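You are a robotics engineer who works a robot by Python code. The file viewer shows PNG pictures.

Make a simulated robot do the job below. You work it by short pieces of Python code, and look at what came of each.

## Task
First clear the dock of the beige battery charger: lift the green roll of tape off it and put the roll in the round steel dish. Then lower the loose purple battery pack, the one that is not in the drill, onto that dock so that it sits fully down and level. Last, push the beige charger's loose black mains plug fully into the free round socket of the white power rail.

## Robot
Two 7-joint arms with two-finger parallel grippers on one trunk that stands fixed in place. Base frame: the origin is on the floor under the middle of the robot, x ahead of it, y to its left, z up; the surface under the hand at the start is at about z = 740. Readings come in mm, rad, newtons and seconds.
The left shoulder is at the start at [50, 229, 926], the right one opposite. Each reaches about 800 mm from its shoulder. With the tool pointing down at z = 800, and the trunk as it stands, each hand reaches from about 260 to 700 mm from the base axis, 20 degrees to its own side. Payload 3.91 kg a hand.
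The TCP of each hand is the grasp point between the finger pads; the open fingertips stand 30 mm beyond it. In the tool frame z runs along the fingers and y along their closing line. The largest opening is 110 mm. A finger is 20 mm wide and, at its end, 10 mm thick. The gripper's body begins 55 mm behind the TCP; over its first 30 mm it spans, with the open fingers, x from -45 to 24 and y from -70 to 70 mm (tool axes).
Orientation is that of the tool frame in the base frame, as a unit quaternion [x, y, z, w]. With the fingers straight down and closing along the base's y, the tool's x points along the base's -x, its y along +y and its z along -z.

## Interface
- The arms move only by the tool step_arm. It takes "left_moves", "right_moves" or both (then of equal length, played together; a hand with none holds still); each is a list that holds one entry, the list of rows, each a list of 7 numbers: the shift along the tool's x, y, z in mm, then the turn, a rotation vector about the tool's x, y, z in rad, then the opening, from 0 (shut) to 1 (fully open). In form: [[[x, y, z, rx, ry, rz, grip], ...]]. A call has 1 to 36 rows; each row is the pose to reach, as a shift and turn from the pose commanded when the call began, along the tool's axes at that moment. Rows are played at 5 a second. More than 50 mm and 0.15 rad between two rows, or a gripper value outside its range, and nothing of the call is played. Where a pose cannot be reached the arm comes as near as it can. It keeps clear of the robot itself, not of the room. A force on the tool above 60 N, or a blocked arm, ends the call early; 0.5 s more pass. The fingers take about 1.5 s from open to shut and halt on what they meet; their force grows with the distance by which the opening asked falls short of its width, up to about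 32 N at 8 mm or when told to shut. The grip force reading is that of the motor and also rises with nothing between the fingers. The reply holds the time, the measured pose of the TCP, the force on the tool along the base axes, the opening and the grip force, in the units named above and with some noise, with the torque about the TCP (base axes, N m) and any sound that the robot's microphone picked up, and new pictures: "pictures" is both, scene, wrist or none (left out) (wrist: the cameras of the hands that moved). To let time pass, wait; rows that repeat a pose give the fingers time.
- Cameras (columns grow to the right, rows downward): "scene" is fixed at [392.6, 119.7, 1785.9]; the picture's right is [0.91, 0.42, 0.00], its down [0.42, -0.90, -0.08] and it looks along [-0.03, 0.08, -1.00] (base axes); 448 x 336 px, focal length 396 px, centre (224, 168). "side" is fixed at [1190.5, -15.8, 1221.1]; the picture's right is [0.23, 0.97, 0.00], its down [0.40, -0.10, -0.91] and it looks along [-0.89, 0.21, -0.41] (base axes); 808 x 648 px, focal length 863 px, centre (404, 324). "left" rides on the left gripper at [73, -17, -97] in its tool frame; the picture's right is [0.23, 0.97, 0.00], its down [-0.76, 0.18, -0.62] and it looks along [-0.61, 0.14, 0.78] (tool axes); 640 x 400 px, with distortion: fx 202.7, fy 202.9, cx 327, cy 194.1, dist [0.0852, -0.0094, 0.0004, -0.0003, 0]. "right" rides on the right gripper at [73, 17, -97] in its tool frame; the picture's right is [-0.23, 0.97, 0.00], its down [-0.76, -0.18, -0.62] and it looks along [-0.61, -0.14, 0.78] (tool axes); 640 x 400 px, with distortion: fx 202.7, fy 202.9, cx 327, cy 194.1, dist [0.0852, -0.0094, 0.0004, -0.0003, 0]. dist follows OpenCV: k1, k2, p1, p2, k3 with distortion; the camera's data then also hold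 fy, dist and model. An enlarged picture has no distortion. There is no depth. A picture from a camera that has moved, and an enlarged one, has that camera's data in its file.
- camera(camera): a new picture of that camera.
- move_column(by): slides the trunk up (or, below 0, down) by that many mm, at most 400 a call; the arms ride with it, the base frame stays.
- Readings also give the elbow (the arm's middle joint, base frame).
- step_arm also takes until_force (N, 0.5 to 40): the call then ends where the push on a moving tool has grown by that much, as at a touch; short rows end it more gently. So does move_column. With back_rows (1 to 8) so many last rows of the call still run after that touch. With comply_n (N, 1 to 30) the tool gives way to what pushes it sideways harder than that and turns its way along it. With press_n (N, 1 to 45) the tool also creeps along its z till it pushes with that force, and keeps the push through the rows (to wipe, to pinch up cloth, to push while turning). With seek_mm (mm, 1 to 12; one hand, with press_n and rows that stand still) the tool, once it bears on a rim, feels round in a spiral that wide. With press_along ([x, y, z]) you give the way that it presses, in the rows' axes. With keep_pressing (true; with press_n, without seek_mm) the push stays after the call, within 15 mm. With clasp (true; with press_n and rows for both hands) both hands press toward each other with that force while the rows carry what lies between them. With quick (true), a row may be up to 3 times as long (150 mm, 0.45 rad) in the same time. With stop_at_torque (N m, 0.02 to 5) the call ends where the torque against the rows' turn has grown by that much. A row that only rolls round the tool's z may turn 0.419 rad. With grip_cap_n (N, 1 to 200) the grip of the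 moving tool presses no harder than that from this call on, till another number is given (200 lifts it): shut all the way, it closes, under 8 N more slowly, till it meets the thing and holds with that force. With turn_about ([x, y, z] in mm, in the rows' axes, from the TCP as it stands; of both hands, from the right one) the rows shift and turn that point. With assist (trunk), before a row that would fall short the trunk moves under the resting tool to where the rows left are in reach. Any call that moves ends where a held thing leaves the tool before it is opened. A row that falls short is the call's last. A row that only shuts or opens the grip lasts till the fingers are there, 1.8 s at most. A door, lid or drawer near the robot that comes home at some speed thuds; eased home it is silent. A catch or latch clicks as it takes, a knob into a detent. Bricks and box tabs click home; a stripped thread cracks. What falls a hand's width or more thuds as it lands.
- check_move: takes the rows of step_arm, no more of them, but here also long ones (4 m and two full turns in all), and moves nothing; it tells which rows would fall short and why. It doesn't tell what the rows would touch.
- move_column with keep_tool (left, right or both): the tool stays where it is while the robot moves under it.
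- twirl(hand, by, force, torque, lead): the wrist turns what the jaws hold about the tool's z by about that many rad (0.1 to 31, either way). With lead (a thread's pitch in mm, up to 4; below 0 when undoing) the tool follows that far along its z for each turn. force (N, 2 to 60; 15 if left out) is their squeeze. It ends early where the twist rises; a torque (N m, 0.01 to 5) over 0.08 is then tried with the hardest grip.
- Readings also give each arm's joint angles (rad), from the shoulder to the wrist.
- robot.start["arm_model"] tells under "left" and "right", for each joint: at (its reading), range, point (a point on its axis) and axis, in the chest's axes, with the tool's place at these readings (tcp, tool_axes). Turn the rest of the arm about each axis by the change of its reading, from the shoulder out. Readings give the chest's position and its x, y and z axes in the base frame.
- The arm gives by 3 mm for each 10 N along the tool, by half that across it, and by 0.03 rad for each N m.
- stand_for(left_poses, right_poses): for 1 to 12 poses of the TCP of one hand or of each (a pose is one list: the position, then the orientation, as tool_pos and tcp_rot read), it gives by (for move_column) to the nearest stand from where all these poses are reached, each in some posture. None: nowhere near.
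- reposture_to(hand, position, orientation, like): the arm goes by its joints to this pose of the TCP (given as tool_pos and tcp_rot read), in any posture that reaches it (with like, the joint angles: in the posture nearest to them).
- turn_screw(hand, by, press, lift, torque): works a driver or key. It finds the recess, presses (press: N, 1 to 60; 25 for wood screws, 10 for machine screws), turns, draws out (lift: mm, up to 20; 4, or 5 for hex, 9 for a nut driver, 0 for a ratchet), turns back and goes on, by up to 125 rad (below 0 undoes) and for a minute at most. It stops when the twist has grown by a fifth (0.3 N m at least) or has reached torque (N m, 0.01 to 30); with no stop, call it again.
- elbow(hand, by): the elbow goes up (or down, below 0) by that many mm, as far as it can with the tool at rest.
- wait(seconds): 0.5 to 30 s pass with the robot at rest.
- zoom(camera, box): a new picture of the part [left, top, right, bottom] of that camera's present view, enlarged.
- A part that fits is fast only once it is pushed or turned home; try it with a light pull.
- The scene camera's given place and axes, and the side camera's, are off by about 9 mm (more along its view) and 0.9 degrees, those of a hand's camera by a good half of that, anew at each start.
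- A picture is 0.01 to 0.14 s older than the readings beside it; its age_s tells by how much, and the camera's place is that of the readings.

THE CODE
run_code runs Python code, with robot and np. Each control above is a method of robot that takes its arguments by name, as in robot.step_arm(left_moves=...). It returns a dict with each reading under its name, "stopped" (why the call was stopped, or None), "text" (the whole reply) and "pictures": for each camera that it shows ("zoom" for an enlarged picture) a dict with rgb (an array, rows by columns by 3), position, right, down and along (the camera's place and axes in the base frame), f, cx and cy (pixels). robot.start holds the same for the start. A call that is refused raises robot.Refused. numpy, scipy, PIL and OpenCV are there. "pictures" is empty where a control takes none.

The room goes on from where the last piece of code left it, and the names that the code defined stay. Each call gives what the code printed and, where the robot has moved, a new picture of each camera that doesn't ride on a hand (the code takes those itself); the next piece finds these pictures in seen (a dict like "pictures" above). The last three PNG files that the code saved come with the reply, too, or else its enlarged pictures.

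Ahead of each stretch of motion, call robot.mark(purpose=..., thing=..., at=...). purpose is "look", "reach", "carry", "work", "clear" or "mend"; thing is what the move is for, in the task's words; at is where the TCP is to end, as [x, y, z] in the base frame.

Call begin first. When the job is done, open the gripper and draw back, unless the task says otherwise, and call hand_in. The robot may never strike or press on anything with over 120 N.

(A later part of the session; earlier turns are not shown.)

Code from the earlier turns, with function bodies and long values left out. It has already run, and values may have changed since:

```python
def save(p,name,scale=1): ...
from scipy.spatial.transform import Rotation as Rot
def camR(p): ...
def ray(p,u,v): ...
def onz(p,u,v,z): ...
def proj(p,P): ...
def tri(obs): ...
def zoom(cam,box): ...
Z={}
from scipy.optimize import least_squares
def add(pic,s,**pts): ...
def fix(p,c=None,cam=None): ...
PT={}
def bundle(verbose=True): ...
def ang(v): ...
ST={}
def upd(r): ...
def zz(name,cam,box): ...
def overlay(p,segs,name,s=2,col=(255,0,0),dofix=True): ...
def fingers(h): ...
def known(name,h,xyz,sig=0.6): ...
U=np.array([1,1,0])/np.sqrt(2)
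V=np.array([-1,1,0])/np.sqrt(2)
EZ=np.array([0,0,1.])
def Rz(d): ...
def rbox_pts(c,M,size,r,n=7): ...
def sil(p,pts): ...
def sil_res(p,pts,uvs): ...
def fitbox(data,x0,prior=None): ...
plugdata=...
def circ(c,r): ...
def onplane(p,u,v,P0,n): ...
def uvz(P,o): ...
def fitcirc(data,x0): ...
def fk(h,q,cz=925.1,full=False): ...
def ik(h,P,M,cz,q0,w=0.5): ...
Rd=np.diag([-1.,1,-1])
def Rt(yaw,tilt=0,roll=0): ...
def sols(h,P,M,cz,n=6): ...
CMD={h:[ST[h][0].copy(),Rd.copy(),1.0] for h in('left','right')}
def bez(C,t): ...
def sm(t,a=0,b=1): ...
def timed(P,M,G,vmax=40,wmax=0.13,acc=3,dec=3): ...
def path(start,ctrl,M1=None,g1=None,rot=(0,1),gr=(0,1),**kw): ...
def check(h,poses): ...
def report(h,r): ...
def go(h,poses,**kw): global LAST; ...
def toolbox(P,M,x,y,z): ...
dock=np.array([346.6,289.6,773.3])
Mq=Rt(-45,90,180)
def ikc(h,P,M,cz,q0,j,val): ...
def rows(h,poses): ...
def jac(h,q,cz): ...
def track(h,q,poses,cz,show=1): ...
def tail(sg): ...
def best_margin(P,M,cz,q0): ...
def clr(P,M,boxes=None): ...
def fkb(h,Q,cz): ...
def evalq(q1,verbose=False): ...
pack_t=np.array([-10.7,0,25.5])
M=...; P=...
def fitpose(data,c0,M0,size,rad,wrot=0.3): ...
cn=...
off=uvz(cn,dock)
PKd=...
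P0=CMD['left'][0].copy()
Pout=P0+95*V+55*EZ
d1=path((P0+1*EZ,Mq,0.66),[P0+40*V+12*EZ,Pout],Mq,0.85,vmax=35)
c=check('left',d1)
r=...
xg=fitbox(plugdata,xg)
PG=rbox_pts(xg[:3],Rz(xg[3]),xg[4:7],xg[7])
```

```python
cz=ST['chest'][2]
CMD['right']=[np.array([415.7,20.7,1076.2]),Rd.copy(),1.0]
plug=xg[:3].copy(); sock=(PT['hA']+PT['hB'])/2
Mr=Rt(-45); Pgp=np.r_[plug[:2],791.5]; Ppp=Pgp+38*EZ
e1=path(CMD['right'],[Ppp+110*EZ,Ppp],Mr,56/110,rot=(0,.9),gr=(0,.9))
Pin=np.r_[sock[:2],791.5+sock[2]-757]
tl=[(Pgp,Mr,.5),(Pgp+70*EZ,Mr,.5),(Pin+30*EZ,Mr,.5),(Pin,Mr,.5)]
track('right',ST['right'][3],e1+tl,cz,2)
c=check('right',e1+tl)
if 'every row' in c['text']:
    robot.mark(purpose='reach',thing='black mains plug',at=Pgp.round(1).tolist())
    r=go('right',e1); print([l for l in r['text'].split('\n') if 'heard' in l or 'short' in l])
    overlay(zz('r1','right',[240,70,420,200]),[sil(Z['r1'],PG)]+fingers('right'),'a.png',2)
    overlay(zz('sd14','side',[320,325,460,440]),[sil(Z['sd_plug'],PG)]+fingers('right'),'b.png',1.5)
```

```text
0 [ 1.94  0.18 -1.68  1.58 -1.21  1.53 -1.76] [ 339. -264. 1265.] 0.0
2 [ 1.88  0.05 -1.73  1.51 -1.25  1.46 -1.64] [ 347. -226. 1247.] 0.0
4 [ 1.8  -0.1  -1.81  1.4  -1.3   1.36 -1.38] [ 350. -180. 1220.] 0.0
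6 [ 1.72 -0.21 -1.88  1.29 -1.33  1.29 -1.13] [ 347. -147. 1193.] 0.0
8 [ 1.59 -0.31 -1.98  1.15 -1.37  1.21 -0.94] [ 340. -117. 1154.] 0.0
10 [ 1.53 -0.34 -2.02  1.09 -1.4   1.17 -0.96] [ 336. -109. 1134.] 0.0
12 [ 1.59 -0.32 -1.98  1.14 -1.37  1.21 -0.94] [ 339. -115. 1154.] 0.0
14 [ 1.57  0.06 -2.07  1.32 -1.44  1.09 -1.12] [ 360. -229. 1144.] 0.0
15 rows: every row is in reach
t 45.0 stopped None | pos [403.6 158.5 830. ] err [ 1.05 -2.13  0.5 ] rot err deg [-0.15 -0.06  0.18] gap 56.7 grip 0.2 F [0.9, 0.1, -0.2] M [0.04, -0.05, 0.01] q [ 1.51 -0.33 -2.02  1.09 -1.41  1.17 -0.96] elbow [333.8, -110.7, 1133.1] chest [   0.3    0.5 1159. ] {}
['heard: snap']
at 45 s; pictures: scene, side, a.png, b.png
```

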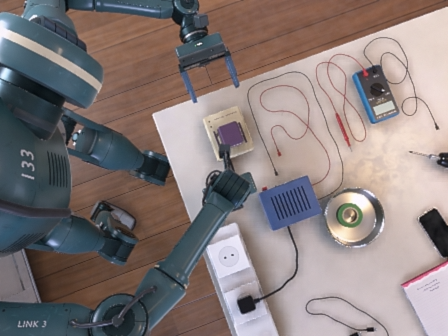

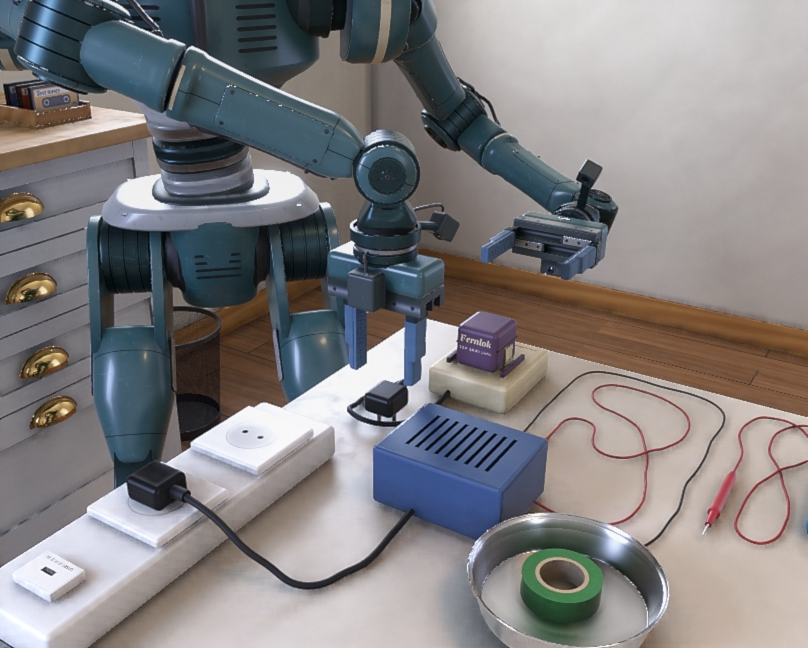

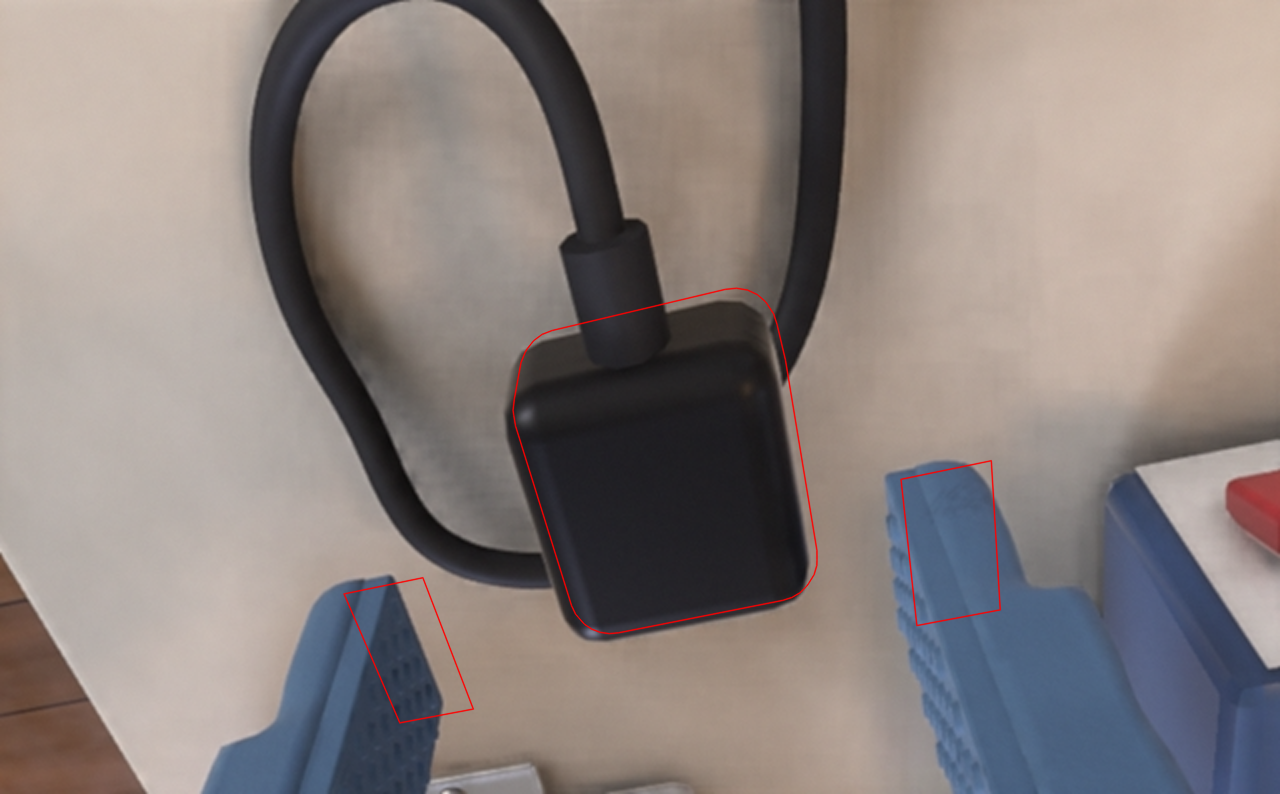

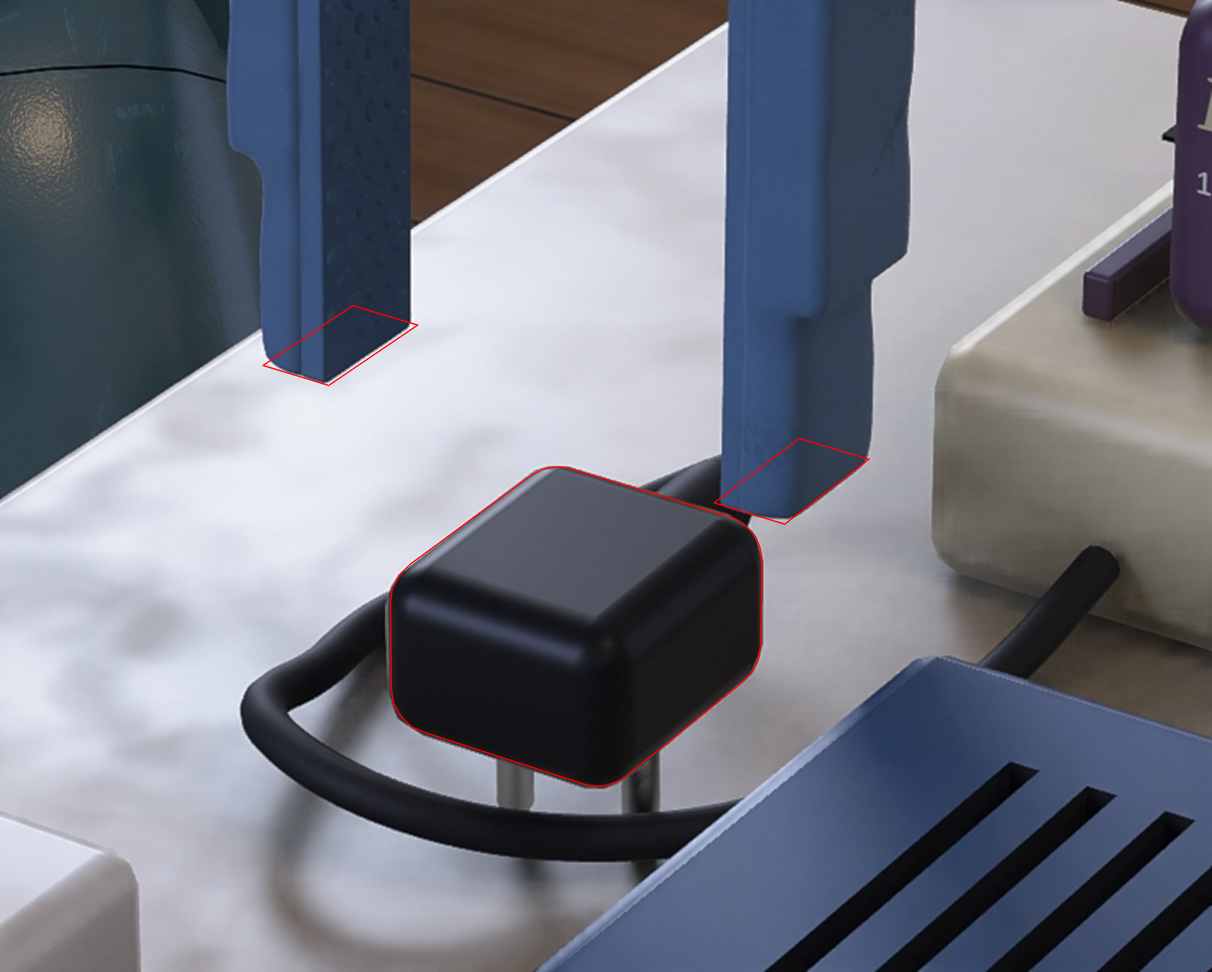

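```python
P,M,g,_=ST['right']
print(M.T@(Z['r1']['position']-P), M.T@camR(Z['r1']))
for i in range(4):
    rr=robot.camera(camera='right'); p=rr['pictures']['right']; print(p['position'],M.T@(p['position']-P),rr.get('right_tool_pos'),rr.get('time'))
print({k:v for k,v in LAST.items() if 'heard' in k})
q=fix(Z['r1'])
cn=fitpose([('r1',2,[(560,335),(700,304),(520,480),(555,590),(650,634),(760,612),(800,500),(785,400)]),('sd14',1.5,[(387,650),(762,600),(600,477),(500,759),(720,704),(470,520)])],plug,Rz(45.3),[35.8,40,24],6)
a=onz(q,392/2,576/2,P[2]-30); b=onz(q,888/2,474/2,P[2]-30); print(a,b,np.linalg.norm(a-b),'finger mid rel plug',uvz((a+b)/2-10*V,cn),'reading rel plug',uvz(P,cn))
```

```text
[ 74.29  16.47 -98.31] [[-0.23 -0.76 -0.61]
 [ 0.97 -0.18 -0.14]
 [ 0.   -0.62  0.78]]
[362.4 222.8 928.1] [ 74.29  16.47 -98.31] None None
[362.4 222.8 928.1] [ 74.29  16.47 -98.31] None None
[362.4 222.8 928.1] [ 74.29  16.47 -98.31] None None
[362.4 222.8 928.1] [ 74.29  16.47 -98.31] None None
{'heard': 'snap'}
centre [402.57 159.65 769.22] rot [ 0.34 -1.21 -0.55] rms 0.49
[373.33 143.61 800.  ] [414.84 185.33 800.  ] 58.85237821919713 finger mid rel plug [ -2.59  -0.59 800.  ] reading rel plug [ -0.09  -1.54 830.  ]
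at 45 s; pictures: none, as the robot has not moved
```

```python
Pgp2=Pgp+np.array([0.2,2.0,-0.3])
e2=path(CMD['right'],[Pgp2+20*EZ,Pgp2],Mr,48/110,vmax=20)+[(Pgp2,Mr,0.0)]
r=go('right',e2); print([l for l in r['text'].split('\n') if 'heard' in l or 'short' in l])
overlay(zz('r2','right',[240,70,420,200]),[sil(Z['r2'],PG)],'a.png',2)
overlay(zz('sd15','side',[320,325,460,440]),[sil(Z['sd_plug'],PG)]+fingers('right'),'b.png',1.5)
overlay(zz('sc15','scene',[190,225,270,285]),[[PT['hA']],[PT['hB']]],'c.png',2)
```

```text
t 47.1 stopped None | pos [402.3 161.6 791.2] err [-0.45 -1.03  0.  ] rot err deg [-0.15 -0.06  0.18] gap 35.1 grip 32.0 F [-0.1, -0.4, 0.6] M [0.0, 0.01, -0.02] q [ 1.4  -0.36 -2.02  0.98 -1.5   1.17 -0.99] elbow [327.2, -103.9, 1099.1] chest [   0.1    0.9 1158.7] {}
['heard: snap']
at 48 s; pictures: scene, side, a.png, b.png, c.png
```

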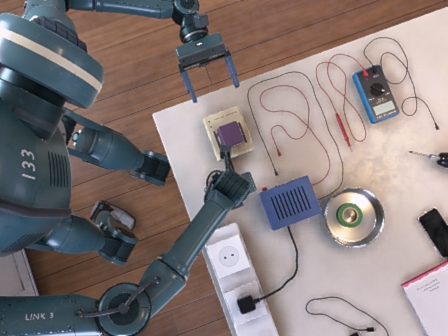

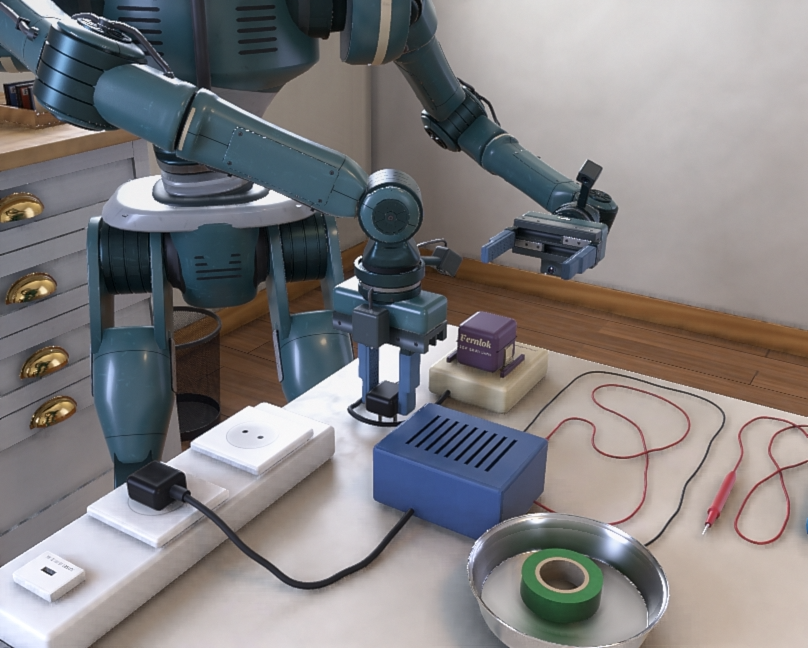

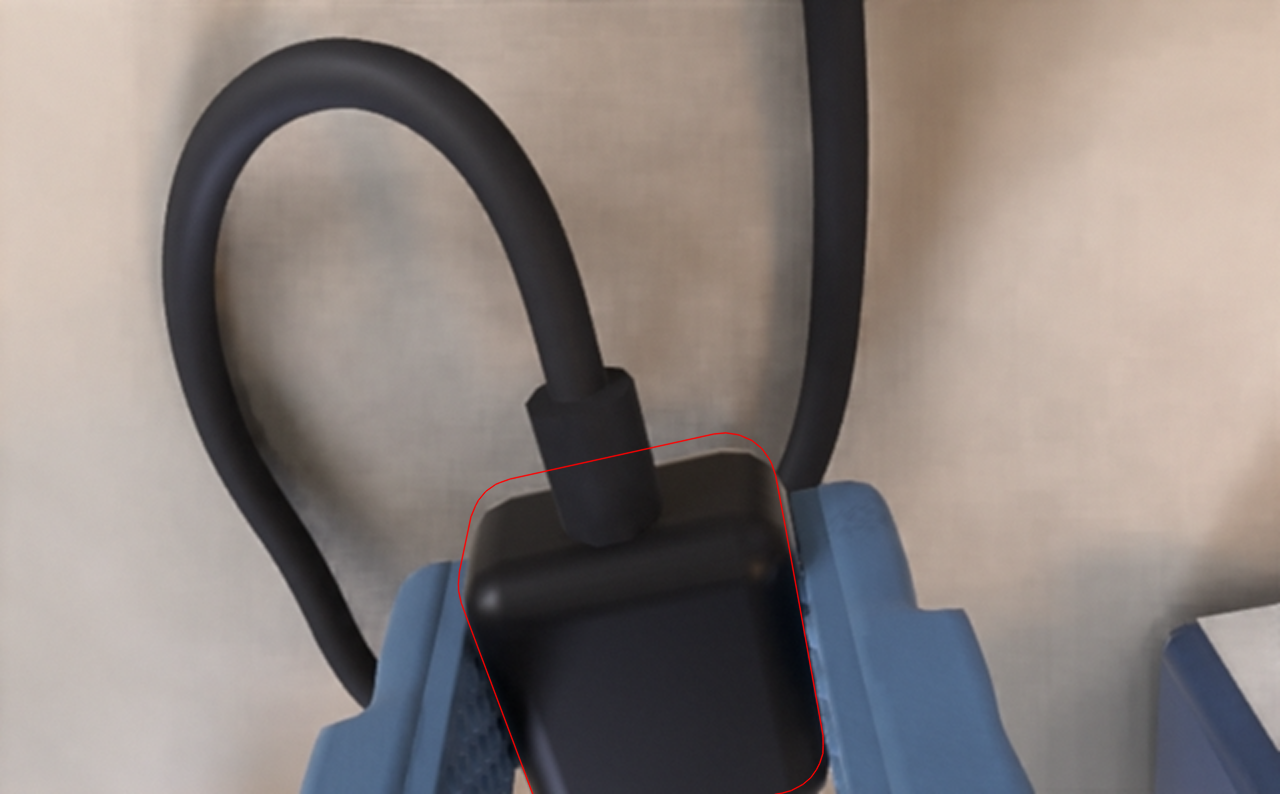

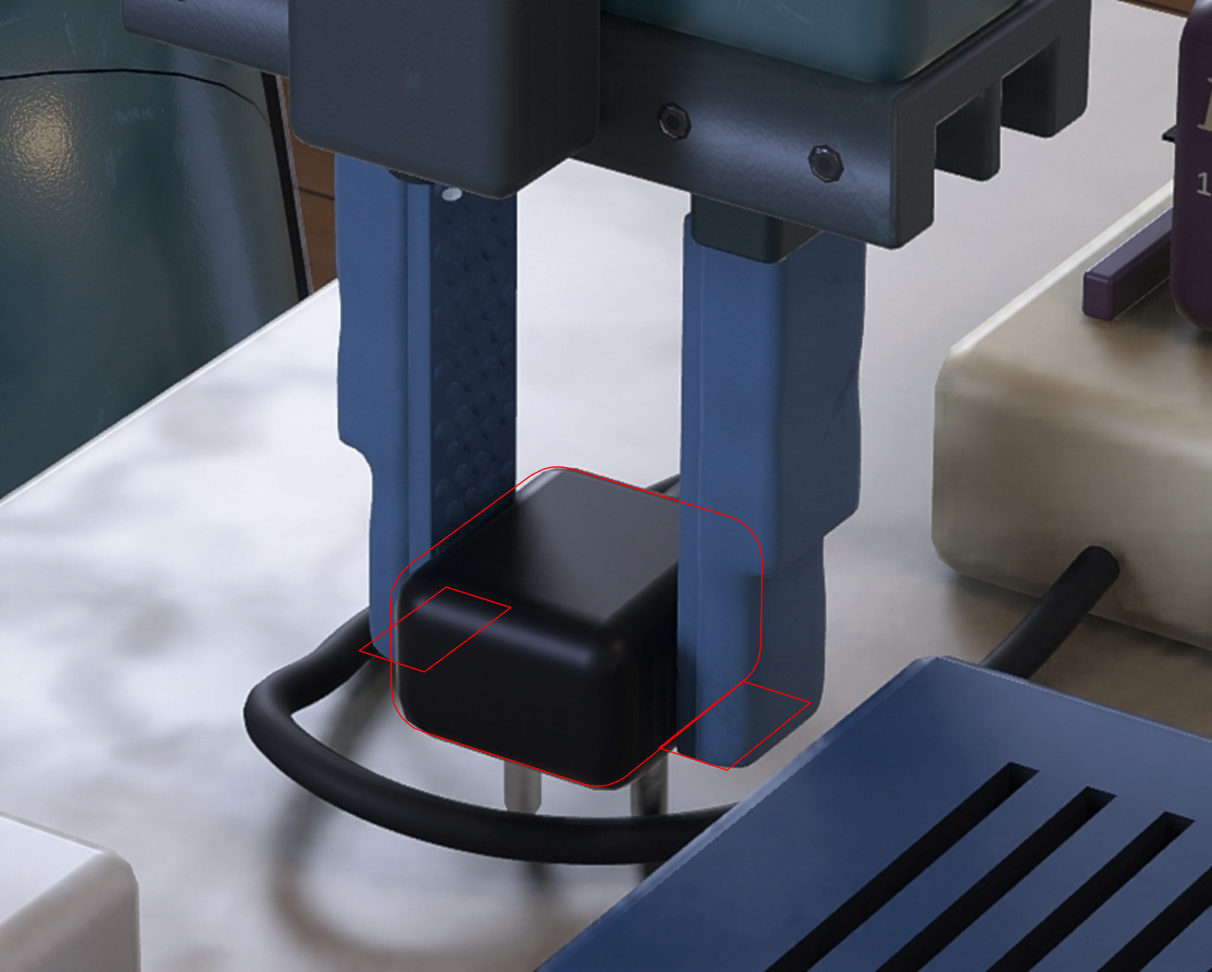

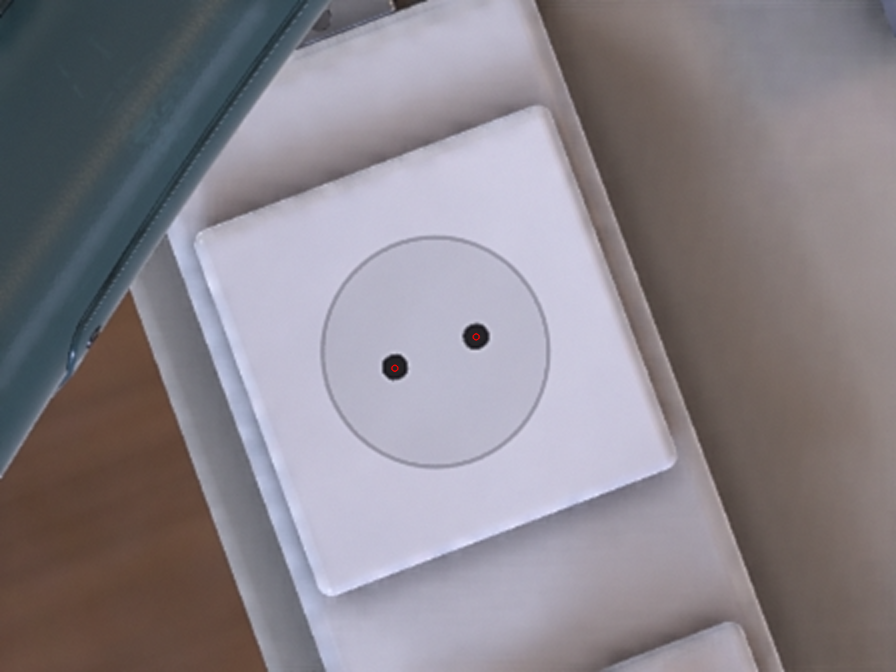

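```python
dsp=sock-(plug+1.2*U); dsp[2]=0
Pab=Pgp2+dsp+52*EZ; Pin=Pgp2+dsp+25*EZ
e3=path(CMD['right'],[Pgp2+75*EZ,Pgp2+72*EZ+.3*dsp,Pab+22*EZ,Pab],Mr,vmax=20)
print([(round(float(np.linalg.norm((p[0]-Pgp2)[:2]))),round(p[0][2]-Pgp2[2])) for p in e3])
c=check('right',e3)
if 'every row' in c['text']:
    robot.mark(purpose='carry',thing='black mains plug',at=Pab.round(1).tolist())
    r=go('right',e3); print([l for l in r['text'].split('\n') if 'heard' in l or 'short' in l])
    vl=[[PT[h],PT[h]+25*EZ] for h in('hA','hB')]
    overlay(zz('r3','right',[240,90,420,220]),vl,'a.png',2)
    overlay(zz('sd16','side',[185,355,325,467]),vl,'b.png',1.5)
```

```text
[(0, 5), (1, 16), (5, 33), (16, 49), (33, 59), (52, 65), (71, 68), (91, 69), (111, 68), (130, 66), (148, 62), (157, 56), (159, 52)]
13 rows: every row is in reach
t 50.7 stopped None | pos [466.2  17.6 841.9] err [-0.02  0.7  -1.3 ] rot err deg [ 0.04  0.11 -0.03] gap 35.1 grip 31.4 F [1.1, 1.5, -0.9] M [0.1, 0.02, 0.01] q [ 1.56  0.09 -1.97  1.36 -1.49  1.18 -1.1 ] elbow [357.4, -239.5, 1146.7] chest [   0.2    1.  1158.7] {}
['heard: snap']
at 51 s; pictures: scene, side, a.png, b.png
```

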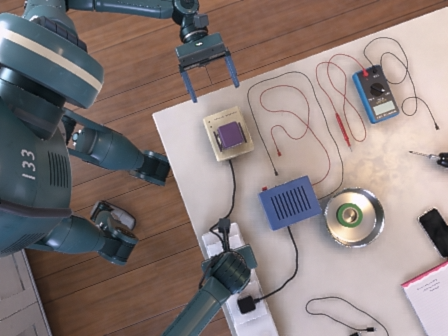

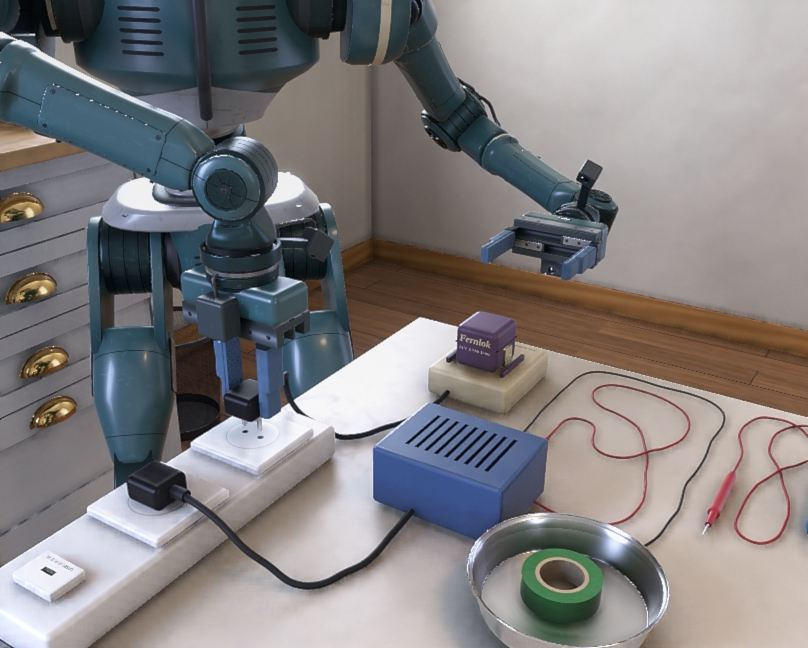

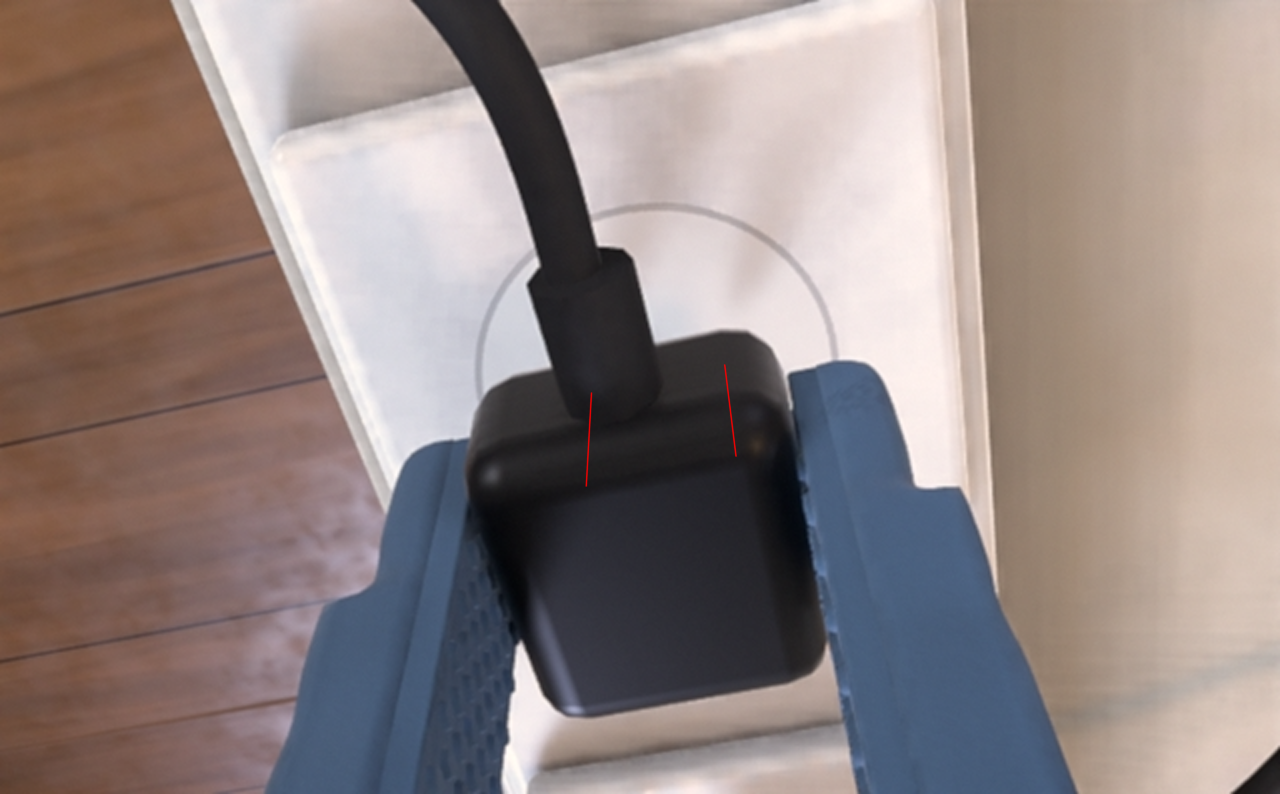

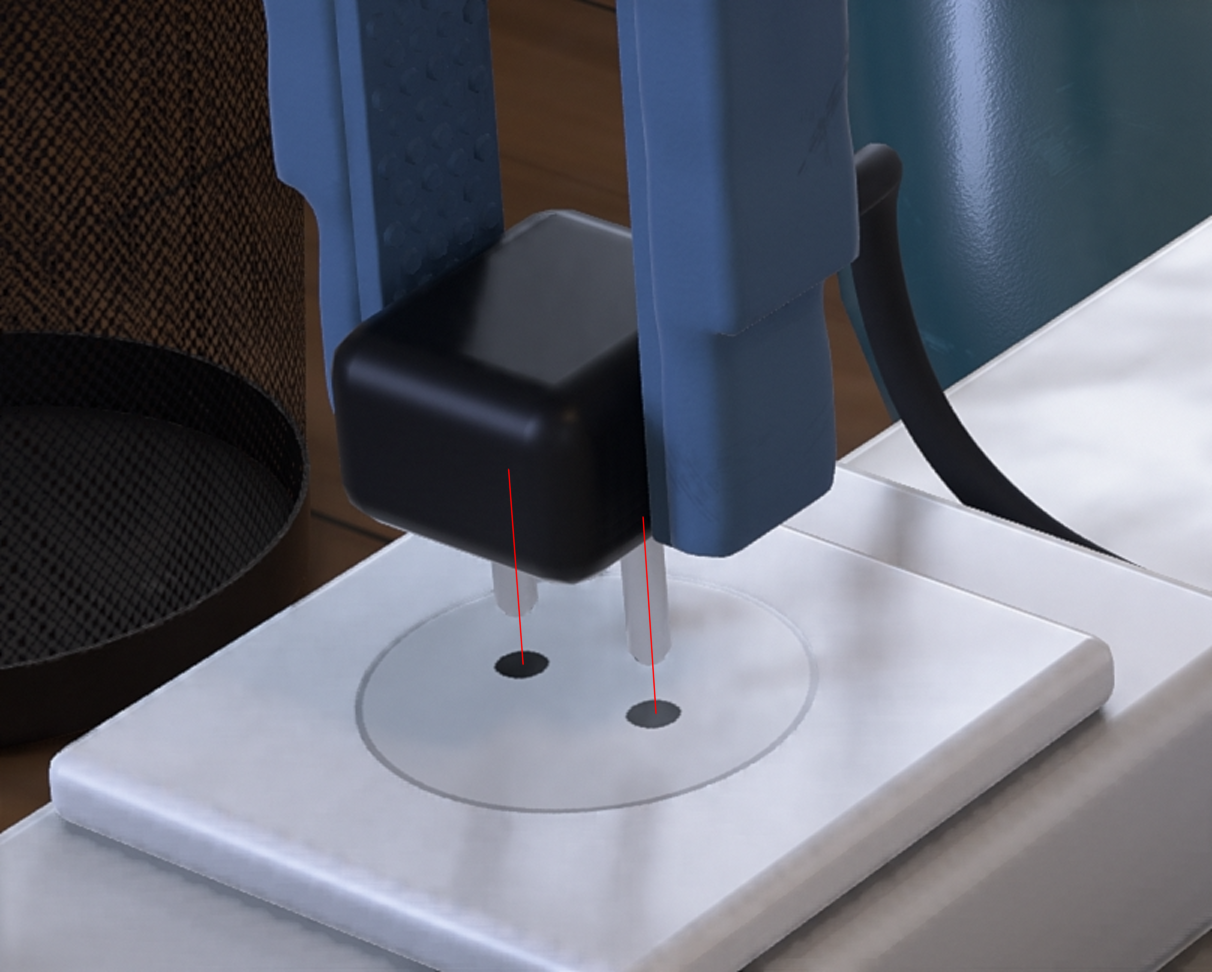

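```python
Lp=robot.camera(camera='left')['pictures']['left']; Lp['cam']='left'
c0=proj(fix(Lp),sock+15*EZ)[0]; print(c0)
overlay(zz('l5','left',[c0[0]-32,c0[1]-20,c0[0]+32,c0[1]+20]),vl,'a.png',2)
save(Lp,'b.png',2)
```

```text
[363.81 118.29]
at 51 s; pictures: a.png, b.png
```

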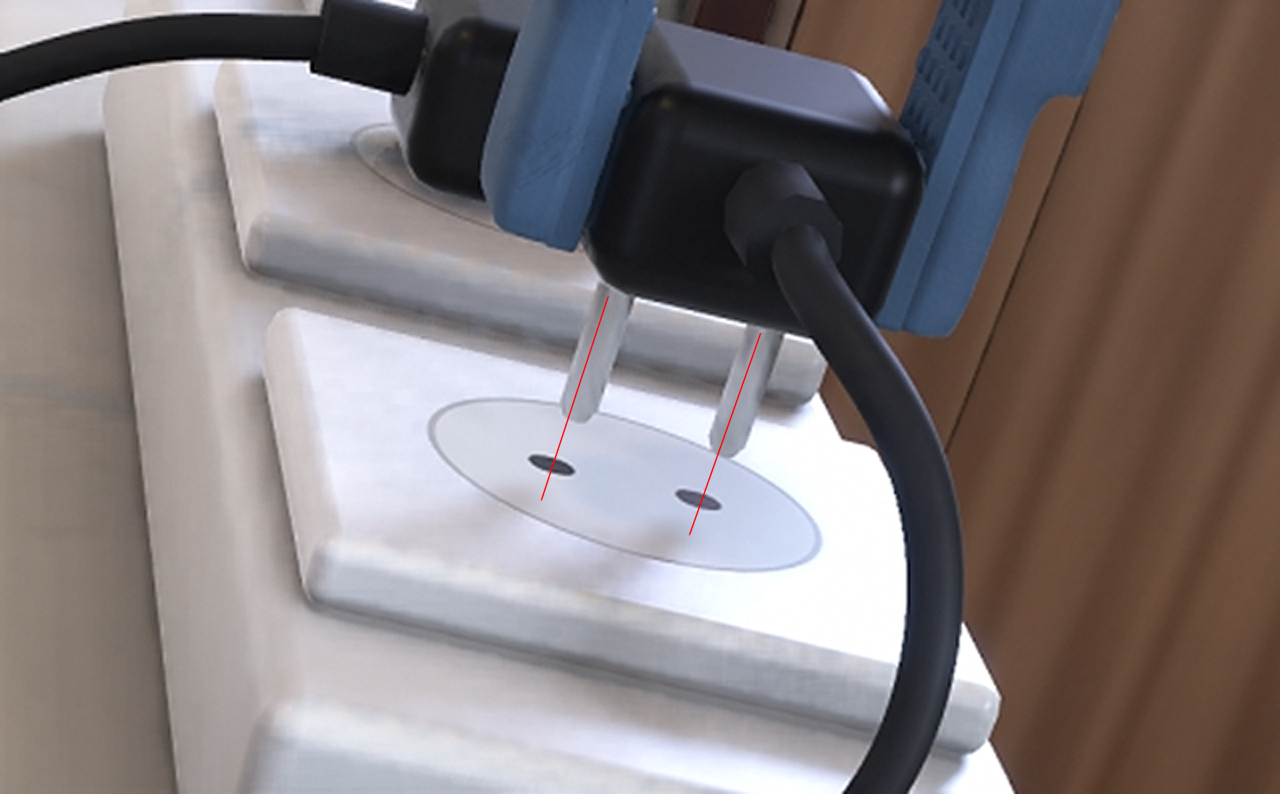

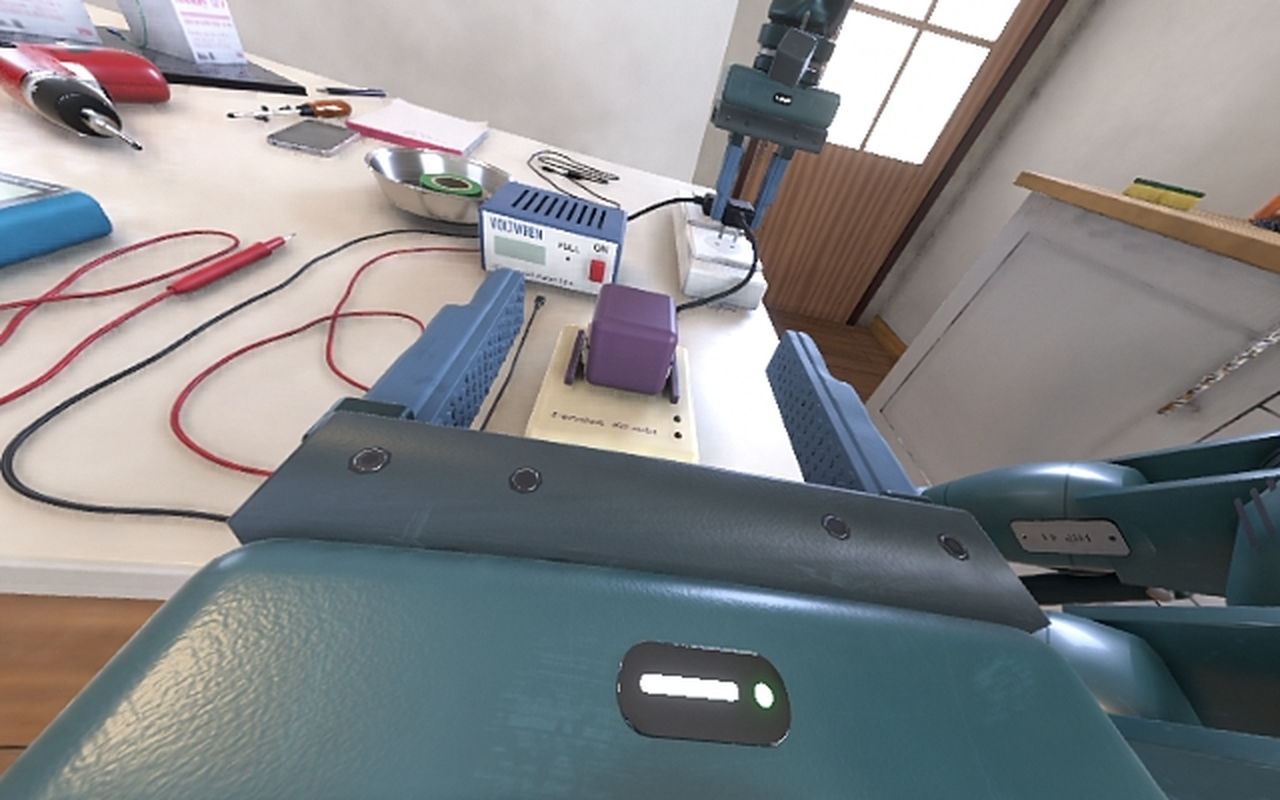

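```python
sh=np.array([1.2,0.2,0]); P0=CMD['right'][0].copy()
robot.mark(purpose='work',thing='black mains plug',at=(Pin+sh).round(1).tolist())
r=go('right',[(P0+sh*min(1,d/4)-d*EZ,Mr,0.0) for d in(2,4,6,8,10,12,14.5,17,19.5,22,24.5,27,29,31,33)],until_force=22)
PGs=rbox_pts(sock+12*EZ,Rz(45),[35.8,40,24],6)
overlay(zz('sd17','side',[185,355,325,467]),[sil(Z['sd16'],PGs)],'a.png',1.5)
save(zz('l6','left',[c0[0]-32,c0[1]-20,c0[0]+32,c0[1]+20]),'b.png',2)
```

```text
t 54.4 stopped stopped in row 15 (right hand): the force on the tool changed by as much as was asked; the commanded pose now lies on the row's line, as far along as the tool got | pos [466.6  17.4 819.8] err [-0.82  0.3   9.6 ] rot err deg [-0.04 -0.11 -0.28] gap 35.1 grip 32.2 F [-3.3, 0.7, 0.9] M [0.0, -0.01, -0.23] q [ 1.52  0.08 -1.99  1.32 -1.51  1.15 -1.11] elbow [361.0, -235.1, 1131.0] chest [  -0.2    0.9 1158.5] {}
time: 54.4
left_tool_pos: [259.9, 374.5, 866.4]
left_tcp_rot: [0.654, -0.271, 0.653, 0.27]
left_wrist_force: [-0.4, -0.3, -0.7]
left_moment: [0.03, -0.02, -0.03]
left_finger_gap: 94.3
left_gripper_force: 0.1
left_joint angles: [-0.799, 0.483, 0.6, 1.801, 2.44, -1.204, 1.292]
left_elbow: [-130.4, 384.0, 955.9]
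right_tool_pos: [466.6, 17.4, 819.8]
right_tcp_rot: [0.385, 0.923, 0.0, 0.001]
right_wrist_force: [-3.3, 0.7, 0.9]
right_moment: [0.0, -0.01, -0.23]
right_finger_gap: 35.1
right_gripper_force: 32.2
right_joint angles: [1.518, 0.079, -1.988, 1.318, -1.513, 1.152, -1.114]
right_elbow: [361.0, -235.1, 1131.0]
right joints allow a turn about the tool's z of: [4.363, -1.745]
trunk travel left (down, up): [-377.0, 126.0]
chest position: [-0.2, 0.9, 1158.5]
chest axes: [[1.0, 0.0, 0.0003], [0.0, 1.0, -0.0001], [-0.0003, 0.0001, 1.0]]
heard: snap
stopped in row 15 (right hand): the force on the tool changed by as much as was asked; the commanded pose now lies on the row's line, as far along as the tool got
at 54 s; pictures: scene, side, a.png, b.png
```

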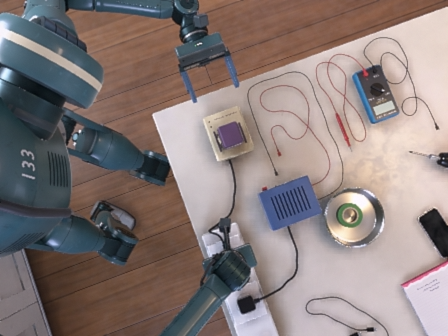

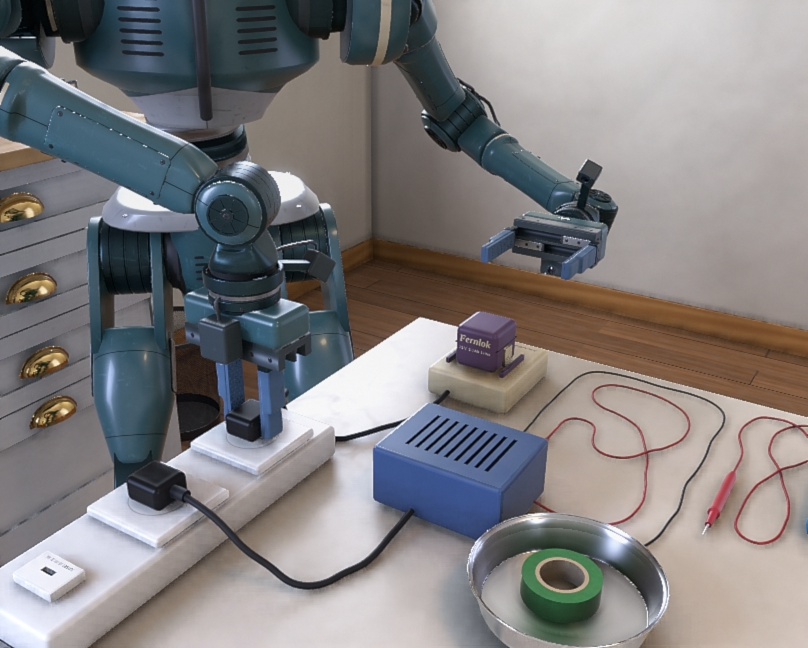

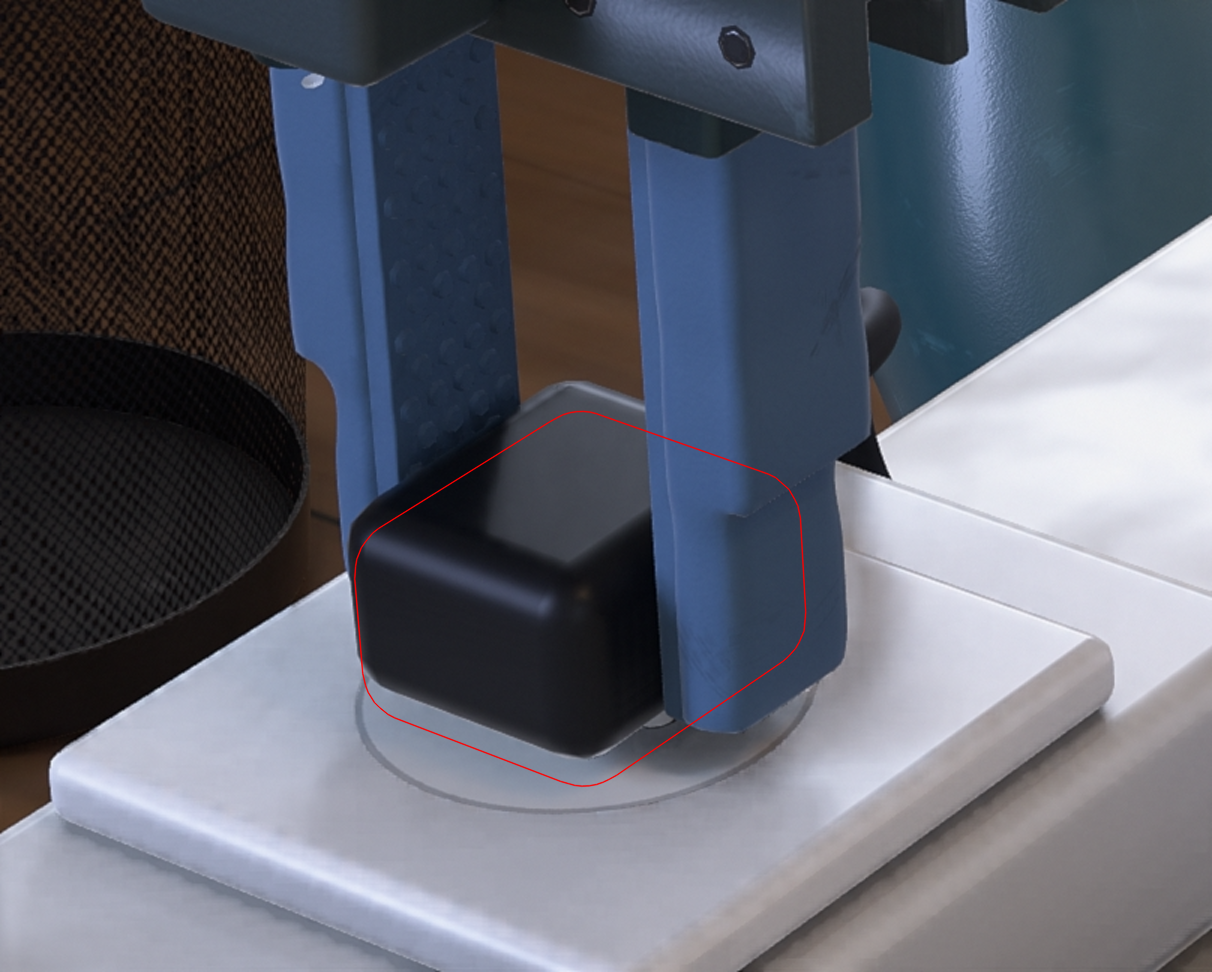

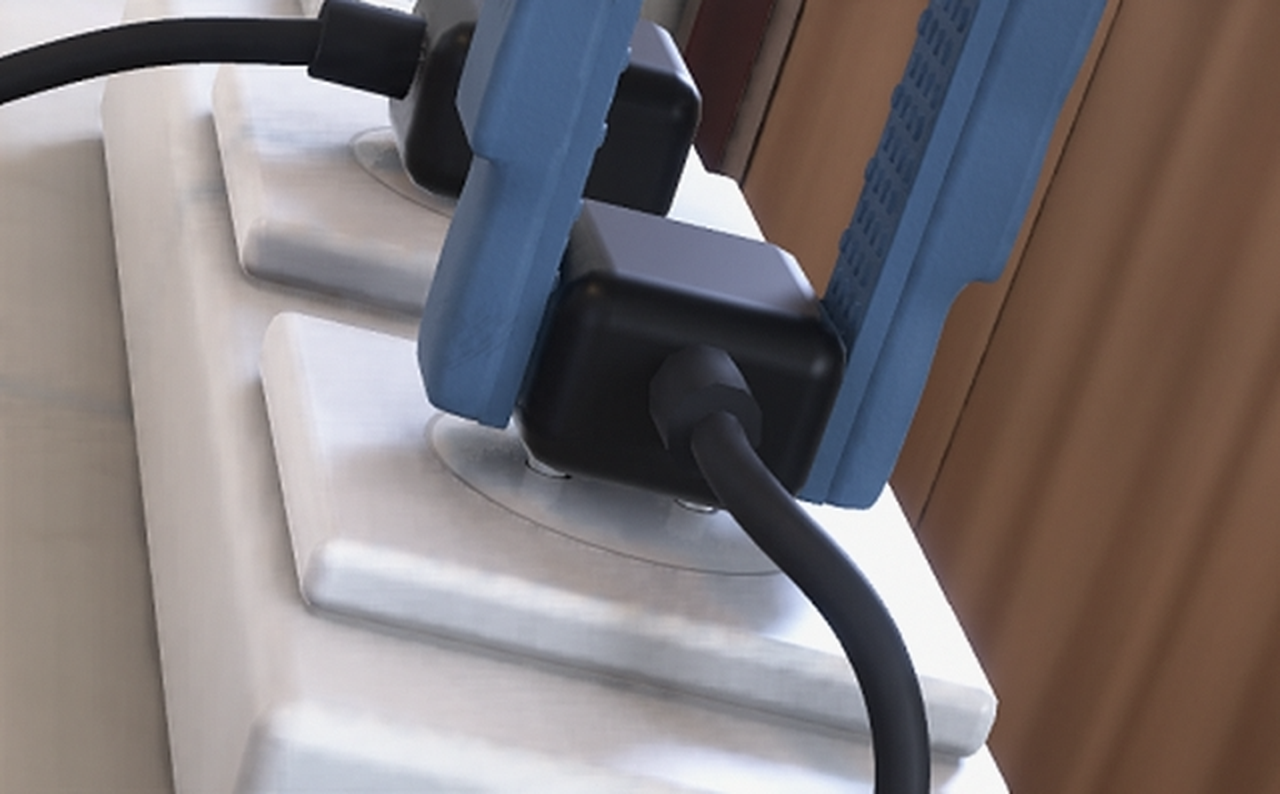

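```python
P0=CMD['right'][0].copy(); sh=np.array([-.4,0,0])
r=go('right',[(P0+sh-d*EZ,Mr,0.0) for d in(3,6,8,10,12,13.5,15,16,17,18,19)],until_force=38)
overlay(zz('sd18','side',[185,355,325,467]),[sil(Z['sd16'],PGs)],'a.png',1.5)
save(zz('l7','left',[c0[0]-32,c0[1]-20,c0[0]+32,c0[1]+20]),'b.png',2)
overlay(zz('sc18','scene',[185,95,275,162]),[sil(Z['sc9'],PKd)],'c.png',2)
```

```text
t 56.8 stopped None | pos [466.2  18.3 817.7] err [-0.   0.9 16.9] rot err deg [-0.39 -0.34 -0.18] gap 35.0 grip 31.8 F [-6.5, -2.1, 30.0] M [-0.25, 0.02, -0.1] q [ 1.51  0.07 -1.99  1.3  -1.52  1.15 -1.11] elbow [357.8, -232.4, 1128.1] chest [  -2.5   -0.8 1158.6] {}
at 57 s; pictures: scene, side, a.png, b.png, c.png
```

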